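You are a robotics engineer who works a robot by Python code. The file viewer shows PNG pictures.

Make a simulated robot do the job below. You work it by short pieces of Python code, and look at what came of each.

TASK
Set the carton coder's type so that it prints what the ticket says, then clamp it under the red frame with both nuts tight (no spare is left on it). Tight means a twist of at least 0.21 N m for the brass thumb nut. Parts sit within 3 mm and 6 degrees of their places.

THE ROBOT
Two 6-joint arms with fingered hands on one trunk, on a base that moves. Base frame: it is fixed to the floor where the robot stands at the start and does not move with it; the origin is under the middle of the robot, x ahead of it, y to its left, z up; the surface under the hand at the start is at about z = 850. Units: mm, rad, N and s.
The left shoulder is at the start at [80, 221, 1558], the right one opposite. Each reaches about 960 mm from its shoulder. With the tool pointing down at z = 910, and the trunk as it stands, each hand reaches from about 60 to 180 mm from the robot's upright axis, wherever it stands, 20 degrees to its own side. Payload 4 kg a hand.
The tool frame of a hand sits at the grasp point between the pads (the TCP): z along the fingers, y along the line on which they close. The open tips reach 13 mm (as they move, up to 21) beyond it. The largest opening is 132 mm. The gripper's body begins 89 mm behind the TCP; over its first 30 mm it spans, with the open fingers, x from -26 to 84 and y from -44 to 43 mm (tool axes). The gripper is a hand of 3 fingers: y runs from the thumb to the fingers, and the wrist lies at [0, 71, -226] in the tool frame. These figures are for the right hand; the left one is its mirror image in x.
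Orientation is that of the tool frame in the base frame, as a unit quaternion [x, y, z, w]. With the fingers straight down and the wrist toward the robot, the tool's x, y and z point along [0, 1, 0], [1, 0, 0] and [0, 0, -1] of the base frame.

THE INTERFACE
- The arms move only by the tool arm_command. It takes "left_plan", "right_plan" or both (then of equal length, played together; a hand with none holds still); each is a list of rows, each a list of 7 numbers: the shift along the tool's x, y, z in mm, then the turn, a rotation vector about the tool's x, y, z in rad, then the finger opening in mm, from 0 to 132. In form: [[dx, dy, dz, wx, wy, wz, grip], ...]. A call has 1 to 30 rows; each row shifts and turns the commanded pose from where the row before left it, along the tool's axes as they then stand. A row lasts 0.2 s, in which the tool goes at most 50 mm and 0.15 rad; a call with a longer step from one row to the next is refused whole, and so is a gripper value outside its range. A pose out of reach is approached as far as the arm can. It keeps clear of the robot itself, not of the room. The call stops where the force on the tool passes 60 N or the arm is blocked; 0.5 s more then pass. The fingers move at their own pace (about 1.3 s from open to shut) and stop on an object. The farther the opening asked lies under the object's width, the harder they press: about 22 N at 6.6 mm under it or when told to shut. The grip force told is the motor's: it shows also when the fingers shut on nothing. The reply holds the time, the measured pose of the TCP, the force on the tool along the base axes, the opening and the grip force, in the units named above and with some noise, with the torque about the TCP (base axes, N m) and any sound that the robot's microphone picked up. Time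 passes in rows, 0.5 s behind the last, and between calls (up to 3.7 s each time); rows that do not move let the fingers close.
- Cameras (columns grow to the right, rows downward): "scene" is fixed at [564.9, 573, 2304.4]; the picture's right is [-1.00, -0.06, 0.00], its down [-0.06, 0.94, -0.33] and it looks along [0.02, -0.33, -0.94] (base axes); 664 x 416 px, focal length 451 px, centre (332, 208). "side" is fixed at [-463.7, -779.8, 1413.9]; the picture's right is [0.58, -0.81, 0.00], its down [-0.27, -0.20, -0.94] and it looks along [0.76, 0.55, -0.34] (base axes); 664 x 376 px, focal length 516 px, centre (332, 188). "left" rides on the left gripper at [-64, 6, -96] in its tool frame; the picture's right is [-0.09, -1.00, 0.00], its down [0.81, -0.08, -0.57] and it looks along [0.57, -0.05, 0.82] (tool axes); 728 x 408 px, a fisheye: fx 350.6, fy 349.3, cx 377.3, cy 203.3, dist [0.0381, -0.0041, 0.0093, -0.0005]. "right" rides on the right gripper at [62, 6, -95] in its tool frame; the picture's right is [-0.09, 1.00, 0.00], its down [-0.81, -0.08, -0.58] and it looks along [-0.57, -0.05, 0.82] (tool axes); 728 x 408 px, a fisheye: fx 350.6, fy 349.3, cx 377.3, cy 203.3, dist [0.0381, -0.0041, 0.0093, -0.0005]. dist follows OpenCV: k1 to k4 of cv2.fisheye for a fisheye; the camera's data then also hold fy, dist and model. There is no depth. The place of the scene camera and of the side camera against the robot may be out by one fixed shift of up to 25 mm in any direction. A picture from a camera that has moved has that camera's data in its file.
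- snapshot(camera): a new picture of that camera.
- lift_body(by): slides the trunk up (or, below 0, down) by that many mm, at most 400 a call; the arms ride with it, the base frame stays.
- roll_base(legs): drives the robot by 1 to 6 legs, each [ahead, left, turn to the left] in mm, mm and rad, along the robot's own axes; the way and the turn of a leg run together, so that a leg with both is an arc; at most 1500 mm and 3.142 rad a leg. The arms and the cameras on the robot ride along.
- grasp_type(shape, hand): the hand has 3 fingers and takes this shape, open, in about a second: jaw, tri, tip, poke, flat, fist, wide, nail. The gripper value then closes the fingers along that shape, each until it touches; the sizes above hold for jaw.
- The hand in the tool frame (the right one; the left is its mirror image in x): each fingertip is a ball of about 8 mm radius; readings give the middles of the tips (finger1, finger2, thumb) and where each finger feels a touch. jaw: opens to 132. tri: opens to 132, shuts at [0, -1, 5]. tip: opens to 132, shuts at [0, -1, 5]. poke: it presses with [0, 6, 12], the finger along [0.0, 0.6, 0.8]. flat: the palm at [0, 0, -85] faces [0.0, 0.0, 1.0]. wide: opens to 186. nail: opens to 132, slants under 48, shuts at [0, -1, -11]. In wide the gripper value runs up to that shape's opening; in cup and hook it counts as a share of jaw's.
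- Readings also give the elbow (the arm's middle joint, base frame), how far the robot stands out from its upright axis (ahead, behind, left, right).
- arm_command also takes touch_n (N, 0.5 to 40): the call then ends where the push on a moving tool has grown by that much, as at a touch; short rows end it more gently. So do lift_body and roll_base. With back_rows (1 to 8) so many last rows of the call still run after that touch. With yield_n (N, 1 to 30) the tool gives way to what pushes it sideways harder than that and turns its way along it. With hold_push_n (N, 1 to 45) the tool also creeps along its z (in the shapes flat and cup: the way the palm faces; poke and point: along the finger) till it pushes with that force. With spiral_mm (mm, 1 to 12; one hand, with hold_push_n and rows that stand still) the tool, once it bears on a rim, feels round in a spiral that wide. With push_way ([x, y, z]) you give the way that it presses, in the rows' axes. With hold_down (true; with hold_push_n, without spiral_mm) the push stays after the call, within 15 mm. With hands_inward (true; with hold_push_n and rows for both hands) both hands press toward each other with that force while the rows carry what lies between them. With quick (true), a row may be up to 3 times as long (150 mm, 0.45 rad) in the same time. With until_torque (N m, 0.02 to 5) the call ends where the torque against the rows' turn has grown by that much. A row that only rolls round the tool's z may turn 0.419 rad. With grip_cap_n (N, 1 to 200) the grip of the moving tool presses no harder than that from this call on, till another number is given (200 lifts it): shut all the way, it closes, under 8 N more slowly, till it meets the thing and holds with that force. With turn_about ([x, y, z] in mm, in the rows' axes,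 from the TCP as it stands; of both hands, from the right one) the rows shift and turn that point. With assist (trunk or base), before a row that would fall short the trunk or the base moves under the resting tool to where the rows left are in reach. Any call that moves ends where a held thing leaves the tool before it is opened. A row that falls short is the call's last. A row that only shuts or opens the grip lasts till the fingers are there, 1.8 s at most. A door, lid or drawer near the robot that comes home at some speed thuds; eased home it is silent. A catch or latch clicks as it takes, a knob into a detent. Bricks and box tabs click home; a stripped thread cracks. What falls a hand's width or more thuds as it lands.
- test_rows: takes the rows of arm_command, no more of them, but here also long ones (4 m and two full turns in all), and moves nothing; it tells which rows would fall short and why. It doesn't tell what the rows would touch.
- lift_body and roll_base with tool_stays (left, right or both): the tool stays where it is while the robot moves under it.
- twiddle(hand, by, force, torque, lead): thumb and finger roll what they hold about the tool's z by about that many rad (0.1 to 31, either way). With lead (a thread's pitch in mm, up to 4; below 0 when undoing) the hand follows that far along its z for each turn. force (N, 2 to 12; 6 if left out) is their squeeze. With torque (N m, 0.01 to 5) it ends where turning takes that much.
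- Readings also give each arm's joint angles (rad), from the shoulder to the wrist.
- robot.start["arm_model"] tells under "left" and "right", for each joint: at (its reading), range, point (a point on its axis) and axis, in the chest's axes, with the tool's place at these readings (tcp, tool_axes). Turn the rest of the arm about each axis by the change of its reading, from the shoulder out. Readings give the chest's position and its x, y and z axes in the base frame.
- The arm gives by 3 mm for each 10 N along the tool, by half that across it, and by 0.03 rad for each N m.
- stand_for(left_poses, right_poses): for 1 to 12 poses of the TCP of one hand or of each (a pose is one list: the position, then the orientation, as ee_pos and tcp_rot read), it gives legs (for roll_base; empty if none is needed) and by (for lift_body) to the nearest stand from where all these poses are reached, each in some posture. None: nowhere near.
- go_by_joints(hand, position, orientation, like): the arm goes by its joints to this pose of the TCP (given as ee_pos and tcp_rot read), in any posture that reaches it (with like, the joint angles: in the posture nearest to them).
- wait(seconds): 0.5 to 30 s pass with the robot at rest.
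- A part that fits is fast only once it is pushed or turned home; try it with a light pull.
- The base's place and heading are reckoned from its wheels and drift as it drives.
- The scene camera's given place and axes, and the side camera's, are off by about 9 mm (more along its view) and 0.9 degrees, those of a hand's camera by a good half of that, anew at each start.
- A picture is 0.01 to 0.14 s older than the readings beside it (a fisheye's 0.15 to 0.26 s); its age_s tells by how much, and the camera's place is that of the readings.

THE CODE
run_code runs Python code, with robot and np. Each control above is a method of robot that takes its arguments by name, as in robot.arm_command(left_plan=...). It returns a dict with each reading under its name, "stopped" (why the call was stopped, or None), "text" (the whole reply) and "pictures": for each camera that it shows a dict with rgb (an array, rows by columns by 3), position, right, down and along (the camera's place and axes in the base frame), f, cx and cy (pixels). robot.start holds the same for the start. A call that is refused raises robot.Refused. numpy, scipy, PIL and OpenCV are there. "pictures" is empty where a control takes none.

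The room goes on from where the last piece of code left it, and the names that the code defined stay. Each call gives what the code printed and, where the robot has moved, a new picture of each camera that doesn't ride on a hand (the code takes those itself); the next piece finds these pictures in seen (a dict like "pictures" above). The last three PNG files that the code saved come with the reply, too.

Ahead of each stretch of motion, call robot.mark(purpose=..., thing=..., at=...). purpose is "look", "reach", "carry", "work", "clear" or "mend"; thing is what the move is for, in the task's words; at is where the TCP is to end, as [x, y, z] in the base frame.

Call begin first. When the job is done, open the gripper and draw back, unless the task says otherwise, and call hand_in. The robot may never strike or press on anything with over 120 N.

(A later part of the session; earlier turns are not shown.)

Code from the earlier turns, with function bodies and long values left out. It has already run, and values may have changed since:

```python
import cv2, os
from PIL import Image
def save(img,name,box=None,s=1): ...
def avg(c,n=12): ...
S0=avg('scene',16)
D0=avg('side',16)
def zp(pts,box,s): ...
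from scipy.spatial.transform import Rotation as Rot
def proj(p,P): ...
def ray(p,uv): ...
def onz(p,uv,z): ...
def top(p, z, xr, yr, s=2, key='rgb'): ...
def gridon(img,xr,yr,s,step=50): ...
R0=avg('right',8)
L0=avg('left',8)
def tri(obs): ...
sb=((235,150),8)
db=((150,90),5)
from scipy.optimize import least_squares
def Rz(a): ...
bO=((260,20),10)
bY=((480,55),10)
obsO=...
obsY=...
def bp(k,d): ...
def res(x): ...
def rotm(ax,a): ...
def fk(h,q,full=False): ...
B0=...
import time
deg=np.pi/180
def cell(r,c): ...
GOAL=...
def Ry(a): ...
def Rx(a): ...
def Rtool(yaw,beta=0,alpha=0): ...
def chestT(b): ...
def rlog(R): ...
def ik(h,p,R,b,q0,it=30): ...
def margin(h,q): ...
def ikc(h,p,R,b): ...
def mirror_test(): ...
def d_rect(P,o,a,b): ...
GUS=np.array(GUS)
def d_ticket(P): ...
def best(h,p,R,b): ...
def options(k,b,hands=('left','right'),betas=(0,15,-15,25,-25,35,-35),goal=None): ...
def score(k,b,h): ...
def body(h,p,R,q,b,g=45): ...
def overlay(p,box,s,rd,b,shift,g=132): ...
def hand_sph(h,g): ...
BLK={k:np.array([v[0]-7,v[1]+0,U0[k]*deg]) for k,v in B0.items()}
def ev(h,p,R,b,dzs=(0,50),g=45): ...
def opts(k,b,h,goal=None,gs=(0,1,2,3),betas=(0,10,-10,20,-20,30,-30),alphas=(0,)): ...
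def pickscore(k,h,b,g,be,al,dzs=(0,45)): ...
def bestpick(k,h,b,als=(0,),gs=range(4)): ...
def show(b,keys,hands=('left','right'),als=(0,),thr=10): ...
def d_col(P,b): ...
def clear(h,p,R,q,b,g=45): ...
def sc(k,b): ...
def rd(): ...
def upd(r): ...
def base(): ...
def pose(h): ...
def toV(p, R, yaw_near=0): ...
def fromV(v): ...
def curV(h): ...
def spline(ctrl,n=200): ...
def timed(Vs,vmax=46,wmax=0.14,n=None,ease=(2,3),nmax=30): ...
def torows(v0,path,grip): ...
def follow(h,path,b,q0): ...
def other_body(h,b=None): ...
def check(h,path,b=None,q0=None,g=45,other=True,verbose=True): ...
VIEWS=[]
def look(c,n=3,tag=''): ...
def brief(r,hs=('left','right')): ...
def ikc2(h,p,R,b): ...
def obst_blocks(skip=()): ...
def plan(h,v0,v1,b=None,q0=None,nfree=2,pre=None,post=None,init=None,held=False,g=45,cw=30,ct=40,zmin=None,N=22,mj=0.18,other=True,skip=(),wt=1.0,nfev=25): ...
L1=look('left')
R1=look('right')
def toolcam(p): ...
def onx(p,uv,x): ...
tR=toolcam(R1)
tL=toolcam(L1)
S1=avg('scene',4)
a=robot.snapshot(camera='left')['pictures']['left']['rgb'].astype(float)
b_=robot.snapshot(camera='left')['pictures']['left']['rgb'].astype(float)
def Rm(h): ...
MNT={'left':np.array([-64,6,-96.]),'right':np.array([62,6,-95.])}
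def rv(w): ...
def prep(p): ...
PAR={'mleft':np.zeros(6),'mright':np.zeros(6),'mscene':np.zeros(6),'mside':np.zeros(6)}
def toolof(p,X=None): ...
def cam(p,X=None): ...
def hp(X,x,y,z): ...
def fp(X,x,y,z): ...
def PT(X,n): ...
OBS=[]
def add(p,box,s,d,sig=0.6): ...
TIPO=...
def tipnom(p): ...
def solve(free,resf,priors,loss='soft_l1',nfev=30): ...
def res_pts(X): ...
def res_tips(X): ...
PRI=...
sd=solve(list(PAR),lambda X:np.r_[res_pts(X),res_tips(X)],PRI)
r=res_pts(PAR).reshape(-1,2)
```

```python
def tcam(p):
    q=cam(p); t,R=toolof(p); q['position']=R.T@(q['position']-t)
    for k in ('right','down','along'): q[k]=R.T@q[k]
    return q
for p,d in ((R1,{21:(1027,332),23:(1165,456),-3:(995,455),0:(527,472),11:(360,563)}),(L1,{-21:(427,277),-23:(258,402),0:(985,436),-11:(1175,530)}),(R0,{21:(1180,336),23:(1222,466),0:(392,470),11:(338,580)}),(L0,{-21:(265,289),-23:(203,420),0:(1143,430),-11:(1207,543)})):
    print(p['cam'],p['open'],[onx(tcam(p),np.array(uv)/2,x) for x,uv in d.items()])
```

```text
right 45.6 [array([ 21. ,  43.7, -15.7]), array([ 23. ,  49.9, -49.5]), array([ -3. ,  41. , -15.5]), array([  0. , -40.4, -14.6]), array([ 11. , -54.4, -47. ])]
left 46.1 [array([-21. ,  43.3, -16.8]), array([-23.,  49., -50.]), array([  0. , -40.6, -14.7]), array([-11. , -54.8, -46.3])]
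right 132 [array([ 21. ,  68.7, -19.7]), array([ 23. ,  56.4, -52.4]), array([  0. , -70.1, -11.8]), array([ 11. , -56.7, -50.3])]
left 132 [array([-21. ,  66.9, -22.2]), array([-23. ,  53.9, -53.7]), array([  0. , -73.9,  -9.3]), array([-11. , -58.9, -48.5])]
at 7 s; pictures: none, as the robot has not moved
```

```python
from scipy.ndimage import map_coordinates, gaussian_filter
def finger_caps(g):
    def f(t): return np.array([np.interp(g,[0,25,46,132],[a[i] for a in t]) for i in range(2)])
    F=[f([(8,5),(20.5,5),(31,5),(74,5)]),f([(25,-12.5),(35,-14.5),(42.5,-16),(68,-21)]),f([(42,-45),(47,-48),(49.5,-50),(55,-53)]),np.array([22,-92.])]
    T=[f([(-9,4),(-21.5,4),(-32,4),(-75,4)]),f([(-22,-12),(-32,-13.5),(-40.5,-14.6),(-72,-11)]),f([(-47,-42),(-51,-45),(-54.5,-47),(-58,-49)]),np.array([-28,-92.])]
    out=[]
    for x,J,rs in ((12,F,(8,9.3,11,12)),(-12,F,(8,9.3,11,12)),(0,T,(8,9.5,11.5,13))):
        for i in range(3):
            for t in np.linspace(0,1,7)[:-1]: out.append(np.r_[x,J[i]*(1-t)+J[i+1]*t,rs[i]*(1-t)+rs[i+1]*t])
    return np.array(out)
def hand_sph(h,g):
    S=list(finger_caps(g)[::2])
    def cap(a,b,r0,r1,n):
        for t in np.linspace(0,1,n): S.append(np.r_[np.array(a)*(1-t)+np.array(b)*t,r0*(1-t)+r1*t])
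    cap([0,-14,-113],[0,14,-113],31,31,3); cap([0,8,-140],[0,45,-195],35,35,3); cap([40,6,-112],[70,6,-105],16,21,3); cap([-20,-12,-135],[-20,-12,-135],24,24,1)
    S=np.array(S)
    if h=='left': S[:,0]*=-1
    return S
HS={}
# ---- objects: local points are linear in a vector of sizes
def e_(n,**k):
    v=np.zeros(len(n))
    for a,b_ in k.items(): v[n.index(a)]=b_
    return v
BN=['W','Lb','Lf','hf','H']; HN=['PX','PY1','PY2','PT','PC','PR','RO','tw','td','WH']; FN=['FL','FW','FT','WL','WW','PR']
def box_edges(lo,hi,which='all'):
    E=[]
    for ax in range(3):
        o=[i for i in range(3) if i!=ax]
        for s in (0,1):
            for t in (0,1):
                if which=='top' and (ax==2 or (o[1]==2 and t==0)): continue
                A=[None]*3;B=[None]*3; A[ax]=lo[ax];B[ax]=hi[ax]; A[o[0]]=B[o[0]]=(lo,hi)[s][o[0]]; A[o[1]]=B[o[1]]=(lo,hi)[t][o[1]]
                E.append((np.array(A),np.array(B)))
    return E
def mk_block():
    e=lambda **k:e_(BN,**k); pr=[(e(Lf=-.5),e()),(e(Lf=.5),e()),(e(Lf=.5),e(hf=1)),(e(Lb=.5),e(hf=1)),(e(Lb=.5),e(H=1)),(e(Lb=-.5),e(H=1)),(e(Lb=-.5),e(hf=1)),(e(Lf=-.5),e(hf=1))]
    E=[];K=[]
    for i in range(8):
        for s in (-.5,.5): E.append((np.array([pr[i][0],e(W=s),pr[i][1]]),np.array([pr[(i+1)%8][0],e(W=s),pr[(i+1)%8][1]])));K.append('b')
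        if i not in (3,6): E.append((np.array([pr[i][0],e(W=-.5),pr[i][1]]),np.array([pr[i][0],e(W=.5),pr[i][1]])));K.append('b')
    Bx=[(np.array([e(Lf=-.5),e(W=-.5),e()]),np.array([e(Lf=.5),e(W=.5),e(hf=1)])),(np.array([e(Lb=-.5),e(W=-.5),e()]),np.array([e(Lb=.5),e(W=.5),e(H=1)]))]
    return dict(E=E,K=K,Bx=Bx)
def mk_holder():
    e=lambda **k:e_(HN,**k); Bx=[(np.array([e(PX=-1),e(PY2=-1),e(PT=-1)]),np.array([e(PX=1),e(PY1=1),e()]))]
    E=box_edges(*Bx[0],'top'); K=['p']*len(E)
    for r in (-1,0,1):
        for s in (-1,1):
            a=e(PR=r,RO=s);b_=e(PR=r,RO=s,tw=-s)
            bx=(np.array([a if s<0 else b_,e(PC=-3.5,td=-.5),e()]),np.array([b_ if s<0 else a,e(PC=3.5,td=.5),e(WH=1)])); Bx.append(bx)
            for xx in (a,b_): E.append((np.array([xx,e(PC=-3.5),e(WH=1)]),np.array([xx,e(PC=3.5),e(WH=1)])));K.append('w')
        for c in np.arange(-3.5,4):
            Bx.append((np.array([e(PR=r,RO=-1),e(PC=c,td=-.5),e()]),np.array([e(PR=r,RO=1),e(PC=c,td=.5),e(WH=1)])))
            for s in (-.5,.5): E.append((np.array([e(PR=r,RO=-1,tw=1),e(PC=c,td=s),e(WH=1)]),np.array([e(PR=r,RO=1,tw=-1),e(PC=c,td=s),e(WH=1)])));K.append('w')
    return dict(E=E,K=K,Bx=Bx)
MOD={'b':mk_block(),'h':mk_holder()}
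PAR['hdim']=np.array([95,160,214,19,28.3,53.2,23,3,2.2,11.])
for k,v in BLK.items():
    if 'b_'+k not in PAR: PAR['b_'+k]=np.array([v[0],v[1]+2,v[2]*100])
def objT(o,X,p=None):
    # o: ('b',key,level) on table/plate, ('g',key) in the hand, ('h',key)
    if o[0]=='b':
        q=X[o[1]]; return Rz(q[2]/100),np.array([q[0],q[1],X['ZT'][0]+(X['hdim'][3] if o[2] else 0)]),X['bdim'],MOD['b']
    if o[0]=='h':
        q=X[o[1]]; return Rz(q[2]/100),np.array([q[0],q[1],X['ZT'][0]+X['hdim'][3]]),X['hdim'],MOD['h']
    if o[0]=='g':
        q=X[o[1]]; t,R=toolof(p,X); Rl=rv(q[3:]/100)@GR[o[1]]; return R@Rl,t+R@(q[:3]-Rl@np.array([0,0,30.])),X['bdim'],MOD['b']
GR={}
def hit(c,P,R,t,d,M):
    o=R.T@(c-t); D=(P-c)@R; L=np.linalg.norm(D,axis=1); D=D/L[:,None]; D[np.abs(D)<1e-9]=1e-9; h=np.zeros(len(P),bool)
    for lo,hi in M['Bx']:
        a=(lo@d+0.05-o)/D; b_=(hi@d-0.05-o)/D; t0=np.minimum(a,b_).max(1); t1=np.maximum(a,b_).min(1); h|=(t0<t1)&(t0<L-0.4)&(t1>0)
    return h
def fmask(p,C,P,mg=2.0):
    if p['cam'] not in MNT: return np.zeros(len(P),bool)
    t,R=toolof(p); S=finger_caps(p['open']); Q=S[:,:3]@R.T+t-C['position']; D=P-C['position']; L=np.linalg.norm(D,axis=1); D=D/L[:,None]
    s=D@Q.T; d2=(Q*Q).sum(1)[None]-s*s
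    return ((d2<(S[:,3]+mg)**2)&(s<L[:,None]+S[:,3])).any(1)
def samples(p,o,objs,step=3.0,mg=2.0):
    C=cam(p); R,t,d,M=objT(o,PAR,p); Ms=[];Ts=[];Ks=[]
    for (A,B),k in zip(M['E'],M['K']):
        a=R@(A@d)+t;b_=R@(B@d)+t; uv=proj(C,np.array([a,(a+b_)/2,b_])); L=np.linalg.norm(np.diff(uv,axis=0),axis=1).sum()
        stp=step*(1.6 if k in 'pw' else 1); n=int((L-4)/stp)
        if n<1 or L>3000: continue
        for s in (2+(np.arange(n)+.5)*(L-4)/n)/L: Ms.append(A*(1-s)+B*s);Ts.append((b_-a)/np.linalg.norm(b_-a));Ks.append(k)
    if not Ms: return None
    Ms=np.array(Ms);Ts=np.array(Ts);Ks=np.array(Ks);P=(Ms@d)@R.T+t; uv=proj(C,P); H,W=p['rgb'].shape[:2]
    ok=(uv[:,0]>5)&(uv[:,0]<W-6)&(uv[:,1]>5)&(uv[:,1]<H-6)&((P-C['position'])@C['along']>10)&(np.hypot(uv[:,0]-C['cx'],uv[:,1]-C['cy'])<385)
    ok&=~fmask(p,C,P,mg)
    Ms,Ts,Ks,P,uv=Ms[ok],Ts[ok],Ks[ok],P[ok],uv[ok]
    if len(P)==0: return None
    tt=proj(C,P+Ts*0.5)-uv; tt/=np.linalg.norm(tt,axis=1)[:,None]; nn=np.c_[-tt[:,1],tt[:,0]]
    L=np.linalg.norm(P-C['position'],axis=1)
    side=[C['position']+ray(C,uv+s*nn)*L[:,None] for s in (-2.0,2.0)]
    ok=~hit(C['position'],P,R,t,d,M)
    for o2 in objs:
        if o2==o: continue
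        T2=objT(o2,PAR,p)
        for Q in [P]+(side if o2[0]!='h' else []): ok&=~hit(C['position'],Q,*T2)
    far=[C['position']+ray(C,uv+s*nn)*(L[:,None]+(200 if o[0]!='h' else 0)) for s in (-1.0,1.0)]
    if o[0]=='h':
        Mw=dict(Bx=M['Bx'][1:]); far=[C['position']+ray(C,uv+s*nn)*(L[:,None]+60) for s in (-1,1,-3.5,3.5)]
        ins=[hit(C['position'],Q,R,t,d,Mw) for Q in far]; pol=(ins[0]&~ins[1]&~ins[3])*1.-(ins[1]&~ins[0]&~ins[2])*1.
        ok&=(Ks=='p')|(pol!=0); pol[Ks=='p']=0
    else:
        ins=[hit(C['position'],Q,R,t,d,M) for Q in far]; pol=(ins[1]&~ins[0])*1.-(ins[0]&~ins[1])*1.
    return dict(p=p,o=o,M=Ms[ok],uv=uv[ok],n=nn[ok],pol=pol[ok],K=Ks[ok])
def measure(S,rng=4.0,gmin=3.0):
    p=S['p']
    if 'sm' not in p: p['sm']=gaussian_filter(p['f32'],(0.6,0.6,0))
    s=np.arange(-rng-0.5,rng+0.51,0.25); n=S['n']; tg=np.c_[n[:,1],-n[:,0]]; I=0
    for a in (-1,0,1):
        Q=S['uv'][:,None]+s[None,:,None]*n[:,None]+a*tg[:,None]
        I=I+np.stack([map_coordinates(p['sm'][...,c],[Q[...,1],Q[...,0]],order=1,mode='nearest') for c in range(3)],-1)/3
    G=I[:,4:]-I[:,:-4]; s=s[2:-2]; mag=np.linalg.norm(G,axis=2)/1.73
    pol=S['pol'][:,None]; gr=G[...,0]*0.7+G[...,1]*0.3
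    mag=np.where(pol!=0,np.maximum(gr*pol,0),mag)
    w=mag*np.exp(-0.5*(s/(rng*0.9))**2); i=w.argmax(1); ar=np.arange(len(i))
    for it in range(4):
        i=np.clip(i,1,len(s)-2); i=i+(mag[ar,i+1]>mag[ar,i])*1-((mag[ar,i-1]>mag[ar,i])&(mag[ar,i-1]>mag[ar,i+1]))*1
    ok=(i>0)&(i<len(s)-1); i=np.clip(i,1,len(s)-2); a,b_,c=mag[ar,i-1],mag[ar,i],mag[ar,i+1]
    off=s[i]+0.25*np.clip(0.5*(a-c)/np.minimum(a-2*b_+c,-1e-6),-1,1); ok&=b_>gmin
    sig=np.clip(0.35+4/np.maximum(b_,1),0.4,1.6)*np.where(S['K']=='w',1.5,1)*np.where((S['pol']==0)&(S['K']=='b'),1.5,1)
    return dict(p=p,o=S['o'],M=S['M'][ok],n=n[ok],m=(S['uv']+off[:,None]*n)[ok],sig=sig[ok],K=S['K'][ok],tot=len(ok))
def res_edges(X,ES):
    C={};r=[np.zeros(0)]
    for e in ES:
        p=e['p']
        if id(p) not in C: C[id(p)]=cam(p,X)
        R,t,d,_=objT(e['o'],X,p); r.append(((proj(C[id(p)],(e['M']@d)@R.T+t)-e['m'])*e['n']).sum(1)/e['sig'])
    return np.concatenate(r)
def collect(p,fit=None,rng=4.0,mg=2.0):
    out=[]
    for o in (fit or p['objs']):
        S=samples(p,o,p['objs'],mg=mg)
        if S is not None and len(S['uv'])>5: out.append(measure(S,rng))
    return out
def draw(p,ES,name,box=None,s=2):
    H,W=p['rgb'].shape[:2]; box=box or (0,0,W,H); C=cam(p)
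    im=cv2.resize(np.ascontiguousarray(p['rgb'][box[1]:box[3],box[0]:box[2]]),None,fx=s,fy=s,interpolation=cv2.INTER_CUBIC)
    for e in ES:
        if e['p'] is not p: continue
        R,t,d,_=objT(e['o'],PAR,p); uv=proj(C,(e['M']@d)@R.T+t); r=np.abs(((uv-e['m'])*e['n']).sum(1))
        for a,x in zip((uv-box[:2]+.5)*s-.5,r): cv2.circle(im,(int(round(a[0])),int(round(a[1]))),1,(0,255,0) if x<1 else (255,0,0),-1)
    Image.fromarray(im).save(name)
def tb(*ks): return [('b','b_'+k,0) for k in ks]
def coarse(p,o,rxy=10,ra=20):
    # silhouette search on a creamness picture
    f=p['f32']; cr=np.clip((f[...,0]-f[...,2]+8)/14,0,1)*np.clip((f[...,0]-25)/25,0,1); cr=gaussian_filter(cr,1.5); key=o[1]; q0=PAR[key].copy(); bs=(-1e9,None)
    for da in np.arange(-ra,ra+1,5)*deg*100:
        PAR[key]=q0+[0,0,da]; S=samples(p,o,[o],mg=4)
        if S is None: continue
        k=S['pol']!=0; R,t,d,_=objT(o,PAR,p); P=(S['M'][k]@d)@R.T+t; n=S['n'][k]*S['pol'][k][:,None]; C=cam(p)
        if k.sum()<5: continue
        g=np.arange(-rxy,rxy+.1,1.25); D=np.array([[a,b_,0] for a in g for b_ in g]); uv=proj(C,P[None]+D[:,None])
        v=lambda u:map_coordinates(cr,[u[...,1],u[...,0]],order=1,mode='nearest')
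        sc=(v(uv+2*n)-v(uv-2*n)).mean(1); j=sc.argmax()
        if sc[j]>bs[0]: bs=(sc[j],q0+[D[j,0],D[j,1],da])
    PAR[key]=bs[1] if bs[1] is not None else q0; return round(float(bs[0]),2)
HO=('h','hold')
L0['objs']=[HO]+tb('L','2a','A2'); L1['objs']=[HO]+tb('2a','A2'); R0['objs']=tb('O','Y','P1','A1','7','3'); R1['objs']=tb('3','O','T','E','s8','4','R','s5')
for p,ks in ((L0,['L','2a','A2']),(R0,['P1','A1','7']),(R1,['3','T','E','s8','4','R','s5'])):
    for k in ks: q=PAR['b_'+k].copy(); print(k,coarse(p,('b','b_'+k,0)),(PAR['b_'+k]-q).round(1))
PAR['plate']=PAR['hdim'][:4].copy()
def fullfit(views,free,iters=(4,3,2.5),extra=None):
    for rng in iters:
        ES=sum([collect(p,rng=rng) for p in views],[])
        sd=solve(free,lambda X:np.r_[res_edges(X,ES)*0.6,extra(X) if extra else []],PRI,nfev=8)
    return ES,sd
PRI['hdim']=(PAR['hdim'].copy(),np.array([2,2,2,2,.3,1,1,1,1,2.]))
PRI['bdim']=(PAR['bdim'].copy(),np.array([2,2,2,2,2.]))
bk=sorted({o[1] for p in VIEWS for o in p['objs'] if o[0]=='b'})
for k in bk: PRI[k]=(PAR[k].copy(),np.array([6,6,20.]))
t0=time.time()
OBS_all=list(OBS); OBS[:]=[o for o in OBS_all if o[1].split(':')[0] in ('fr','fh','nut1') and o[0]['cam']=='right']
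free=['mleft','mright','ZT','hold','hdim','bdim','frame','fdim','nut1']+bk+[p['id'] for p in VIEWS]
PRI['fdim']=(PAR['fdim'].copy(),np.array([3,3,1.]))
ES,sd=fullfit(VIEWS,free,extra=lambda X:np.r_[res_tips(X),res_pts(X)]); print(time.time()-t0)
for k in free: print(k,PAR[k].round(1),sd[k].round(1))
draw(L1,ES,'a.png');draw(L0,ES,'b.png');draw(R1,ES,'c.png')
```

```text
L 0.64 [ 0. -5.  0.]
2a 0.69 [ 1.2 -3.8  0. ]
A2 0.76 [ 1.2 -5.   0. ]
P1 0.54 [-10.    6.2  -8.7]
A1 0.43 [-10.    6.2 -17.5]
7 0.29 [-10.    6.2   8.7]
3 0.73 [-3.8  5.   8.7]
T 0.69 [-10.    6.2   0. ]
E 0.76 [-10.    8.8   0. ]
s8 -1000000000.0 [0. 0. 0.]
4 -1000000000.0 [0. 0. 0.]
R 0.43 [ -7.5   3.8 -17.5]
s5 0.62 [-10.    3.8   8.7]
14.764333486557007
mleft [ 1.7 -3.2 -2.4  1.2  2.8 -3. ] [0.5 0.6 0.6 0.7 0.7 1.1]
mright [ 11.4   1.5 -11.7   1.5   2.8   1.2] [0.5 0.5 0.6 0.7 0.7 1. ]
ZT [850.5] [0.7]
hold [477.7 236.4  -8.7] [0.8 0.7 0.4]
hdim [ 95.3 160.4 217.8  18.2  28.2  53.9  23.1   3.3   2.1  11.1] [0.3 0.5 1.1 0.3 0.1 0.3 0.4 0.7 0.3 0.4]
bdim [24.9 26.8 38.1 11.1 39.4] [0.1 0.1 0.1 0.3 0.2]
frame [ 526.5 -346.4   -1.9] [0.6 0.6 0.3]
fdim [140.8  87.8   6.8] [0.4 0.3 0.4]
nut1 [ 445.4 -134.5   14.1] [0.9 0.8 0.5]
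b_2a [ 530.   543.1 -100.4] [0.8 0.9 1. ]
b_3 [ 352.4 -151.5  199.1] [0.8 0.9 1. ]
b_4 [ 469.   -41.  -183.3] [ 6.  6. 20.]
b_7 [ 847.1 -382.9 -181. ] [1.3 1.5 2.8]
b_A1 [ 817.3 -298.8  241.1] [1.  1.2 0.9]
b_A2 [ 463.5  455.1 -281.4] [0.6 0.6 1. ]
b_E [ 756.3 -464.4   67.1] [2.  1.1 4.8]
b_L [627.7 491.2 278.3] [0.8 1.  1.1]
b_O [ 572.3 -188.   -61.8] [0.7 0.6 0.7]
b_P1 [ 767.1 -158.7  -15.2] [1.  1.  0.6]
b_R [688.  -70.8  38.4] [1.5 1.3 3.4]
b_T [ 596.  -100.3  -79. ] [1.1 1.  1.9]
b_Y [ 689.8 -214.2   36.6] [0.7 0.8 0.8]
b_s5 [763.8 -91.2 -55. ] [1.7 1.4 5. ]
b_s8 [ 786.  -378.   -43.6] [ 6.  6. 20.]
v0 [-0.3 -0.7 -0.9 -1.1  0.5 -1.3] [0.6 0.6 0.5 0.7 0.7 0.6]
v1 [-0.3 -0.1  0.8 -0.2  0.2  0.2] [0.6 0.6 0.5 0.6 0.7 0.6]
v2 [ 0.3  0.7  0.  -0.8 -1.   2. ] [0.6 0.6 0.5 0.7 0.7 0.6]
v3 [ 0.3 -0.1  0.   0.1  0.4 -0.5] [0.6 0.6 0.6 0.7 0.6 0.6]
at 7 s; pictures: a.png, b.png, c.png
```

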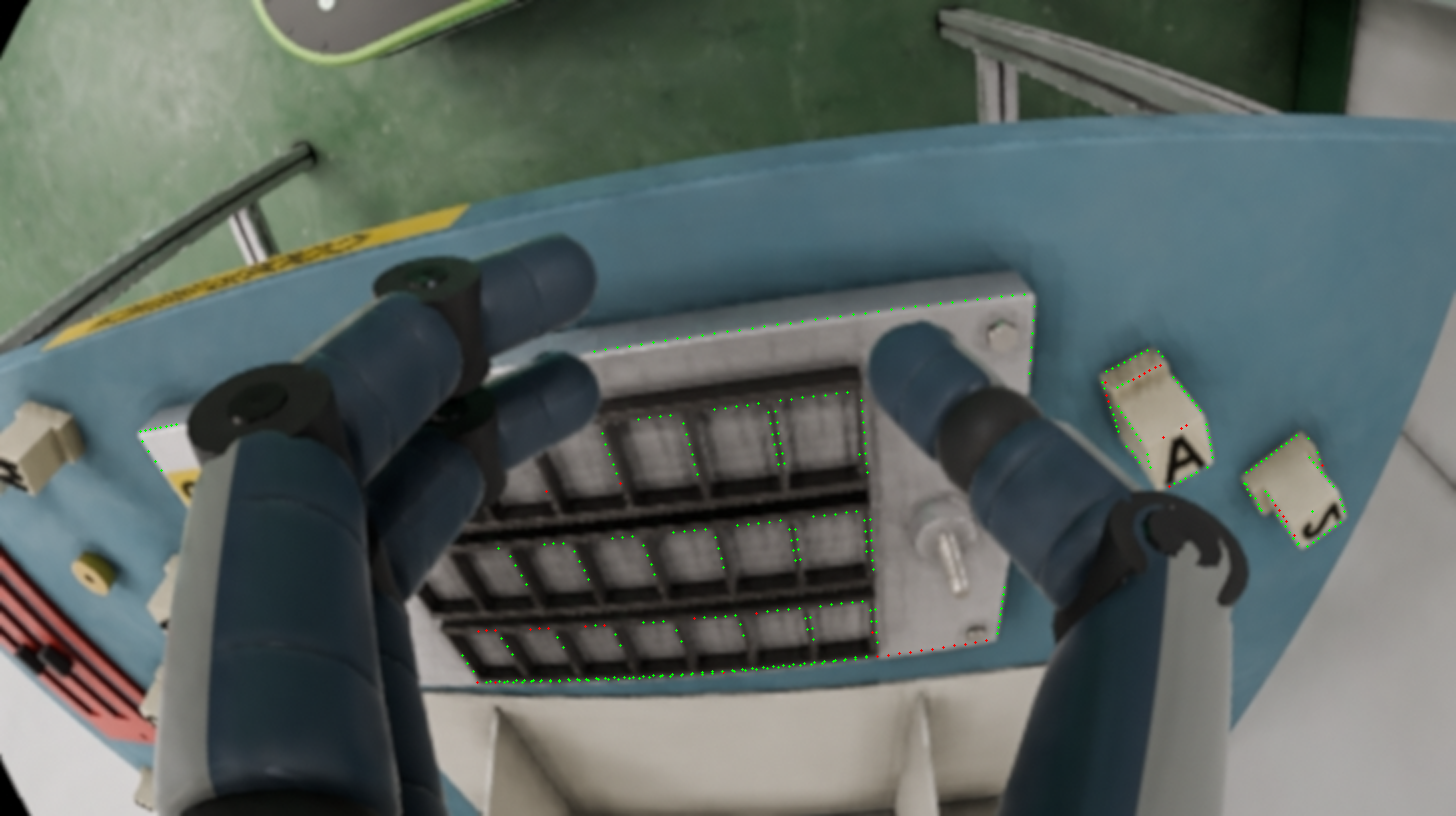

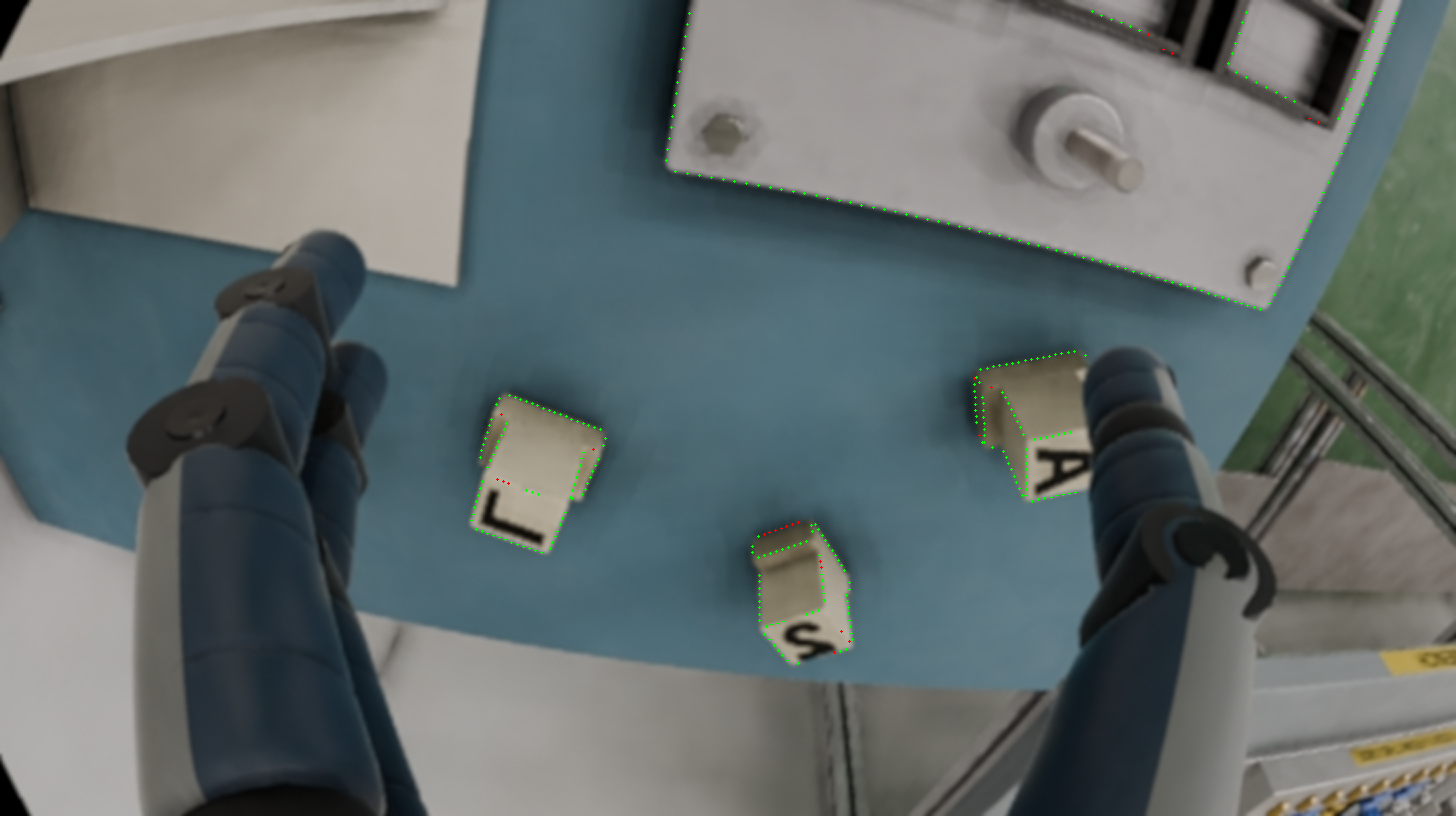

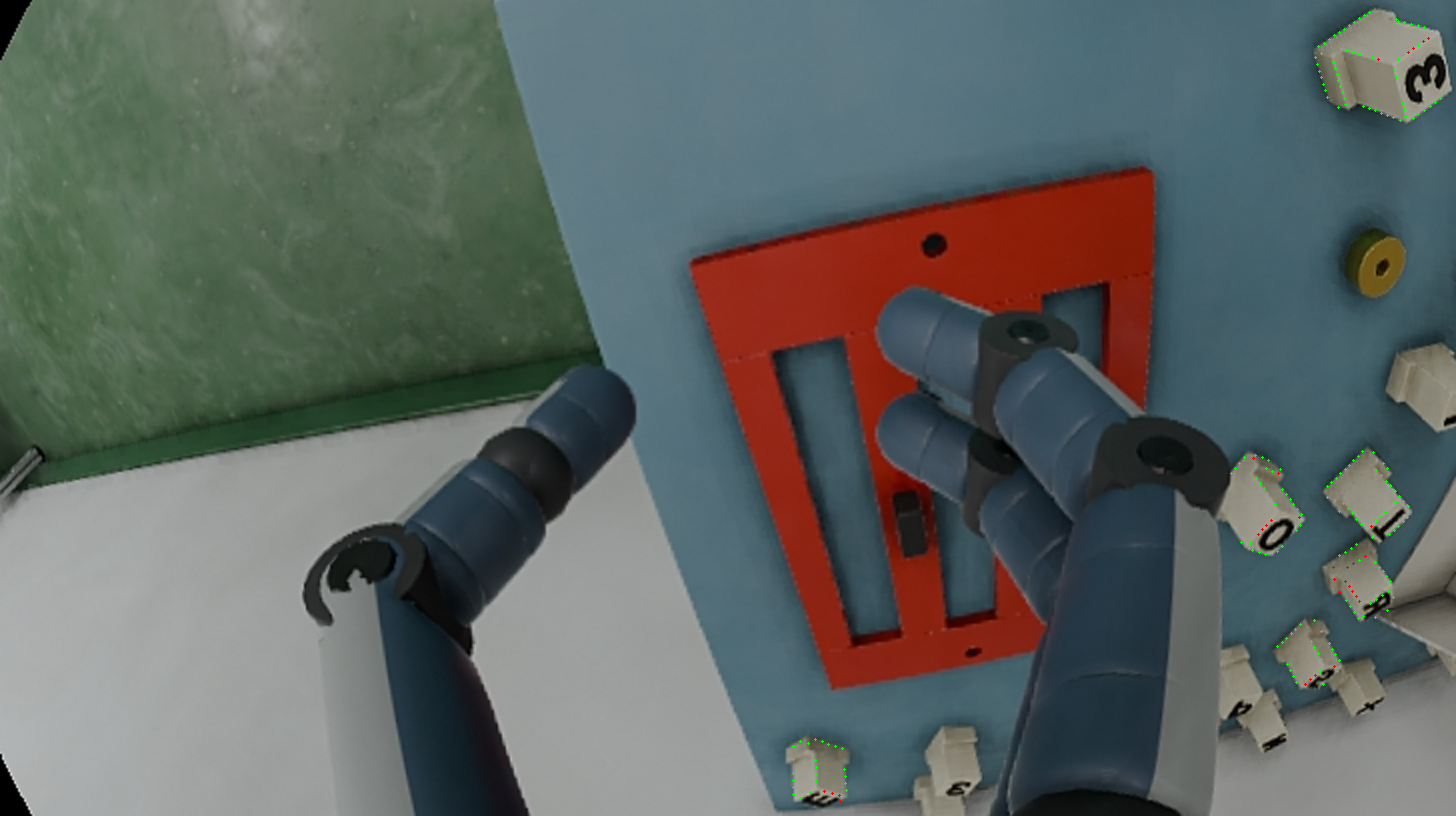

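```python
known=['2a','3','A2','L','O','P1','Y','T','A1','E']
PAR['grid']=np.array([28.2,53.9,23.1,99.8,11.1]); PAR['plate']=PAR['hdim'][:4].copy()
OBS[:]=[o for o in OBS_all if o[0]['cam'] in ('scene','side')]
uvB={k:proj(S0,[v[0],v[1],893]) for k,v in B0.items()}
def res_sc(X):
    C=cam(S0,X); return np.concatenate([(proj(C,[PAR['b_'+k][0],PAR['b_'+k][1],890])-uvB[k])/0.5 for k in known])
sd=solve(['mscene','mside'],lambda X:np.r_[res_pts(X),res_sc(X)],PRI); print(PAR['mscene'].round(1),PAR['mside'].round(1),res_sc(PAR).round(1))
CS=cam(S0);CD=cam(D0)
for k in B0:
    q=onz(CS,uvB[k],890)
    if k not in known: print(k,q.round(1),PAR['b_'+k].round(1)); PAR['b_'+k][:2]=q[:2] if k not in ('7',) else PAR['b_'+k][:2]
tr=tri([(CS,zp([695,65],*sb)),(CD,zp([918,153],*db))]); br=tri([(CS,zp([352,262],*sb)),(CD,zp([1097,540],*db))]); fr=tri([(CS,zp([797,355],*sb)),(CD,zp([862,630],*db))])
print('ticket',tr,br,fr)
print('bl',onz(CS,zp([80,1240],*sb),854),'fl',onz(CS,zp([560,1350],*sb),854),onz(cam(L0),zp([457,286],(0,0),2),854))
save(np.clip(S1['f32']*1.4,0,255).astype(np.uint8),'a.png',(235,150,345,325),7)
print('top left from side',onz(CD,zp([466,58],*db),tr[0][2]))
print('table corners',onz(CS,zp([[350,76],[58,1308],[858,1437]],(180,40),4),850.5).round(1), 'R1 corner',onz(cam(R1),zp([776,809],(0,0),2),850.5))
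save(R1['rgb'],'b.png',(380,300,710,408),4.4)
xr=(700,950);yr=(-560,-150)
t=top(cam(R0),850.5,xr,yr,3); Image.fromarray(gridon(t,xr,yr,3,20)).save('c.png')
```

```text
[  3.4  -8.3 -23.4   0.9   1.9  -2.5] [  0.  -15.1 -11.    0.4  -0.1   4.4] [-0.2  0.5  1.3  0.1  0.3 -1.4  0.1 -0.1 -0.2 -0.5  0.9  1.   1.7  0.
  2.4  1.9  1.8  1.2 -0.4 -0.8]
X [866.4  -4.9 890. ] [875.   -6.  130.9]
N [ 863.6 -103.1  890. ] [ 873.  -106.   200.7]
s5 [765.5 -92.7 890. ] [763.8 -91.2 -55. ]
7 [ 847.4 -381.5  890. ] [ 847.1 -382.9 -181. ]
s8 [ 775.9 -369.5  890. ] [ 786.  -378.   -43.6]
F [524.7 -76.7 890. ] [528.  -81.  157.1]
4 [466.9 -37.1 890. ] [ 469.   -41.  -183.3]
M [350.4 -63.  890. ] [ 351.   -68.  -200.7]
R [686.  -74.6 890. ] [688.  -70.8  38.4]
C [908.6 429.1 890. ] [914.  436.  174.5]
P2 [886.9 316.2 890. ] [893.  321.   78.5]
2b [882.  199.3 890. ] [889.  202.  226.9]
U [871.4 115.8 890. ] [879.  117.  200.7]
K [738.1 493.4 890. ] [740.  500.  118.7]
ticket (array([ 622.2,    7.6, 1114.4]), [array([0.1, 0.1]), array([ 0.1, -0.1])]) (array([774. , -15. , 854.6]), [array([0.2, 0.2]), array([ 0.3, -0.1])]) (array([582.1,  15.6, 852.5]), [array([0.2, 0.3]), array([ 0.4, -0.1])])
bl [841.23975632 399.77790192 854.        ] fl [651.69790733 430.865277   854.        ] [650.99004964 431.75524234 854.        ]
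top left from side [ 680.90541555  408.13393245 1114.4       ]
table corners [[ 866.7 -520.   850.5]
 [ 970.2  589.5  850.5]
 [ 372.8  645.2  850.5]] R1 corner [ 855.60164273 -519.94266206  850.5       ]
at 7 s; pictures: a.png, b.png, c.png
```

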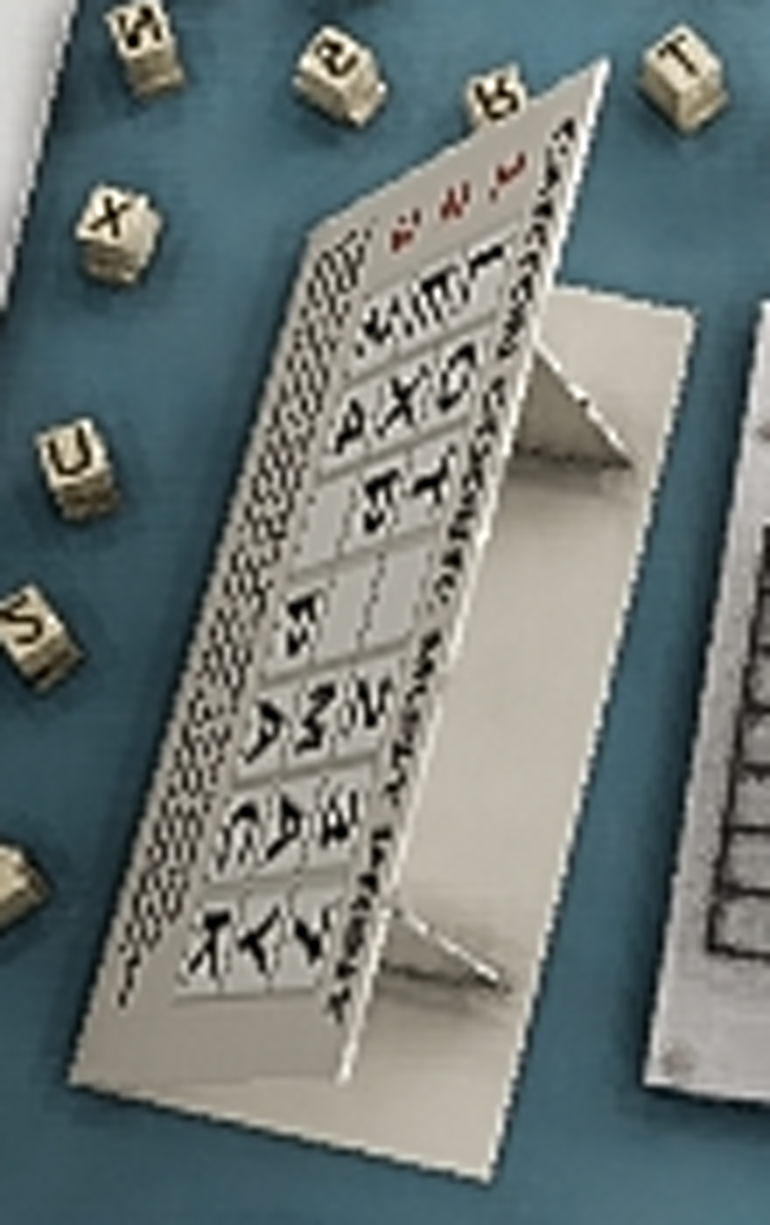

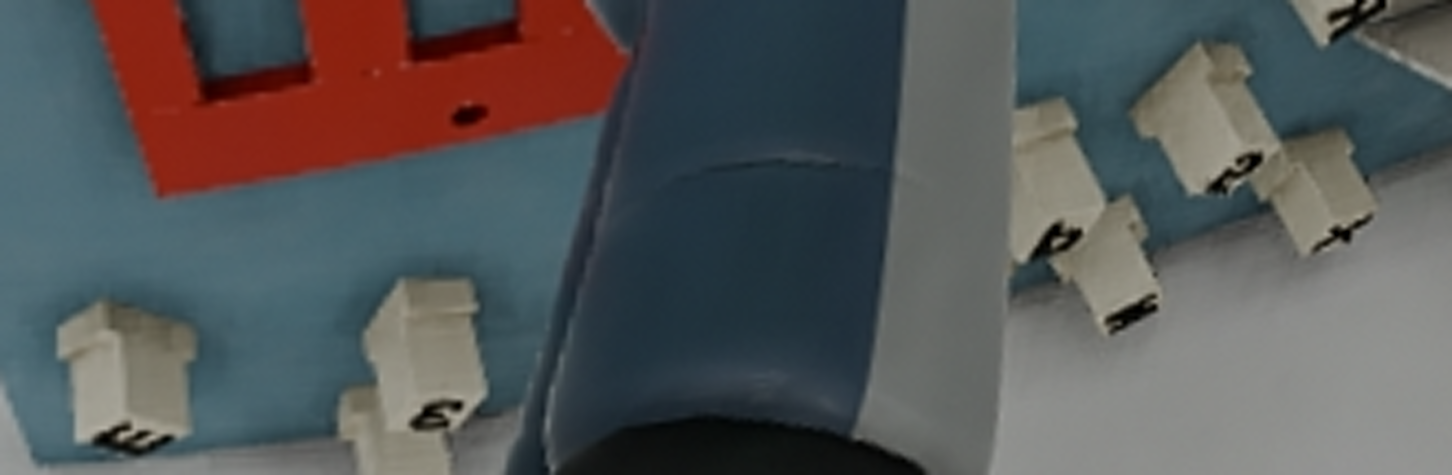

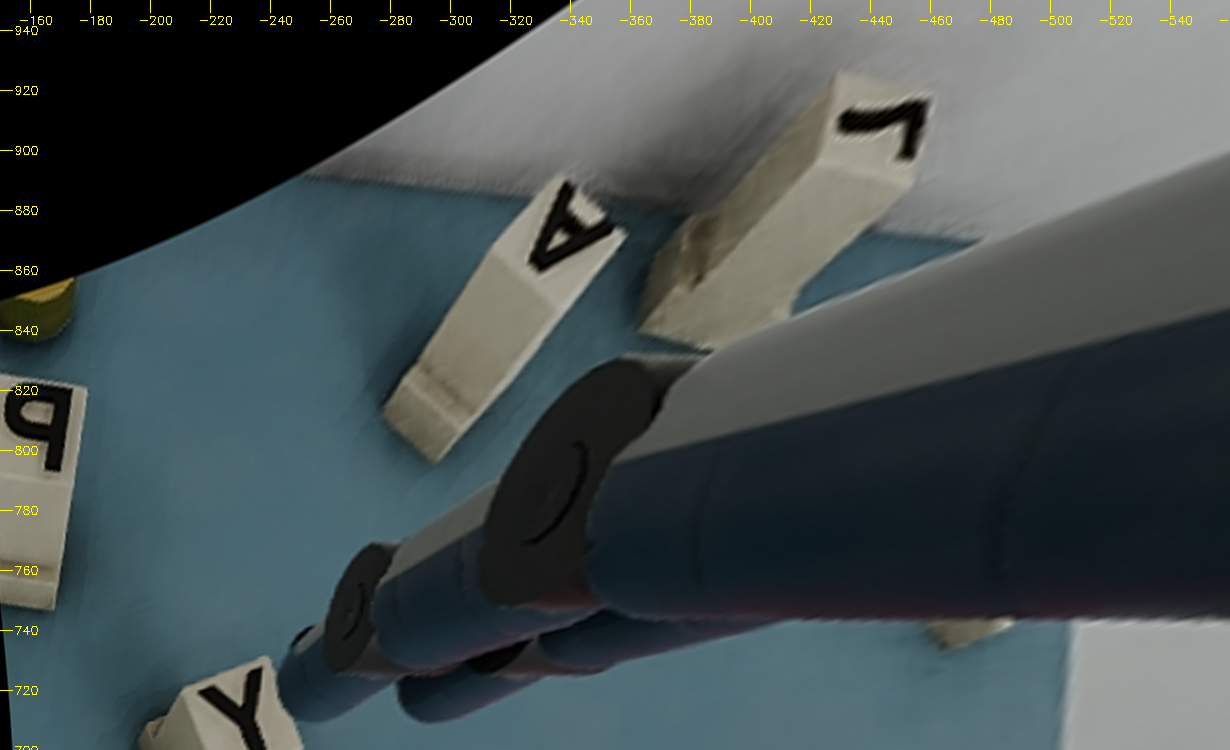

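```python
print(tri([(CS,zp([344,1084],(235,150),7)),(CD,zp([466,58],*db))]))
ZT=850.5; ZP=ZT+18.2; HOLD=np.array([PAR['hold'][0],PAR['hold'][1],PAR['hold'][2]/100]); PC,PR=28.2,53.9
WN=np.array([1,-0.0933,0]);WN/=np.linalg.norm(WN); WP=np.array([915.,0,0])
TK=dict(o=np.array([774.,-15,854]),e=np.array([67.5,415,0]),u=np.array([-152,22.6,260.4]),f=np.array([-191.,31,0]))
def mkgus():
    global GUS
    G=[]
    for s_ in (0.2,0.8):
        o=TK['o']+TK['e']*s_; A_=o+TK['f']*0.9; B_=o+TK['u']*0.75
        G+=[A_+(B_-A_)*t for t in np.linspace(0,1,14)]
    GUS=np.array(G)
mkgus()
def syncB():
    for k in BLK: BLK[k]=PAR['b_'+k]*[1,1,.01]
syncB()
GZ=39.   # TCP height over the block's base when held
def opts(k,b,h,goal=None,gs=(0,1,2,3),betas=(0,10,-10,20,-20,30,-30),alphas=(0,)):
    out=[]
    for g in gs:
      for al in alphas:
        for be in betas:
          gz=GZ-8*abs(np.sin(be*deg))
          e2=ev(h,cell(*(goal or GOAL[k]))+[0,0,gz],Rtool(HOLD[2]+g*np.pi/2,be*deg,al*deg),b,g=32)
          if e2 is None: continue
          for sym in ((0,2) if k in 'OX' else (0,)):
            e1=ev(h,np.r_[BLK[k][:2],ZT+gz],Rtool(BLK[k][2]+(g+sym)*np.pi/2,be*deg,al*deg),b,g=40)
            if e1 is None: continue
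            s=min(e1[0]*200,e2[0]*200,e1[1]+(15 if k=='7' else 0),e1[2],e2[2],30)-abs(be)*0.1-abs(al)*.5
            out.append((round(s),g,sym,be,al,round(float(e1[0]),2),round(float(e2[0]),2),int(e1[1]),int(e1[2]),int(e2[2])))
    return sorted(out,reverse=True)
for bx in (240,255,270):
    for by in (180,200,220):
        b=[bx,by,0,26]
        o=opts('C',b,'left',gs=(2,),betas=(5,10,15,20),alphas=(0,-5))
        o2=opts('2b',b,'left',gs=(1,),betas=range(0,25,5),alphas=(0,5)); o3=opts('P2',b,'left',gs=(2,),betas=range(-10,15,5))
        print(b,(o or [None])[0],(o2 or [None])[0],(o3 or [None])[0])
```

```text
(array([ 693.3,  422.7, 1110.9]), [array([-0.3, -0.3]), array([-0.3,  0.1])])
[240, 180, 0, 26] (10, 2, 0, 15, -5, 0.14, 0.32, 18, 13, 100) (7, 1, 0, 10, 0, 0.26, 0.6, 8, 17, 106) (12, 2, 0, 5, 0, 0.39, 0.46, 14, 12, 78)
[240, 200, 0, 26] (10, 2, 0, 15, -5, 0.12, 0.36, 18, 13, 110) (8, 1, 0, 10, 5, 0.16, 0.62, 11, 15, 106) (14, 2, 0, 5, 0, 0.35, 0.49, 14, 14, 78)
[240, 220, 0, 26] (10, 2, 0, 15, -5, 0.08, 0.4, 18, 13, 109) (9, 1, 0, 15, 0, 0.21, 0.6, 10, 12, 102) (14, 2, 0, 5, 0, 0.3, 0.48, 14, 17, 78)
[255, 180, 0, 26] (15, 2, 0, 10, -5, 0.14, 0.32, 18, 24, 99) (7, 1, 0, 10, 0, 0.38, 0.58, 8, 10, 107) (10, 2, 0, 0, 0, 0.38, 0.4, 10, 18, 62)
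[255, 200, 0, 26] (15, 2, 0, 10, -5, 0.12, 0.37, 18, 24, 93) (7, 1, 0, 10, 0, 0.31, 0.59, 8, 15, 104) (10, 2, 0, 0, 0, 0.34, 0.38, 10, 22, 62)
[255, 220, 0, 26] (14, 2, 0, 10, -5, 0.09, 0.42, 18, 24, 90) (8, 1, 0, 10, 5, 0.2, 0.63, 11, 13, 104) (11, 2, 0, 5, 0, 0.42, 0.39, 14, 11, 63)
[270, 180, 0, 26] (15, 2, 0, 10, 0, 0.2, 0.29, 16, 24, 73) (5, 1, 0, 10, 0, 0.48, 0.57, 8, 5, 108) (10, 2, 0, 0, 0, 0.49, 0.3, 10, 12, 47)
[270, 200, 0, 26] (15, 2, 0, 10, 0, 0.18, 0.34, 15, 24, 64) (7, 1, 0, 10, 0, 0.41, 0.54, 8, 9, 104) (10, 2, 0, 0, 0, 0.45, 0.3, 10, 15, 47)
[270, 220, 0, 26] (15, 2, 0, 10, -5, 0.28, 0.4, 18, 24, 75) (7, 1, 0, 10, 0, 0.34, 0.49, 8, 14, 100) (10, 2, 0, 0, 0, 0.4, 0.3, 10, 18, 47)
at 7 s; pictures: none, as the robot has not moved
```

```python
save(np.clip(S1['f32']*1.5,0,255).astype(np.uint8),'a.png',(205,0,335,70),10)
save(D0['rgb'],'b.png',(450,0,664,80),6)
save(np.clip(S1['f32']*2.5,0,255).astype(np.uint8),'c.png',(180,355,280,416),10)
C=cam(R1)
P=onz(C,zp([[60,462],[300,408],[590,349]],(0,0),2),0); print(P.round(),(P[:,0]-915-0.0933*P[:,1]).round())
```

```text
[[  669. -2622.     0.]
 [  762. -1544.     0.]
 [  817.  -843.     0.]] [ -1.  -9. -19.]
at 7 s; pictures: a.png, b.png, c.png
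```

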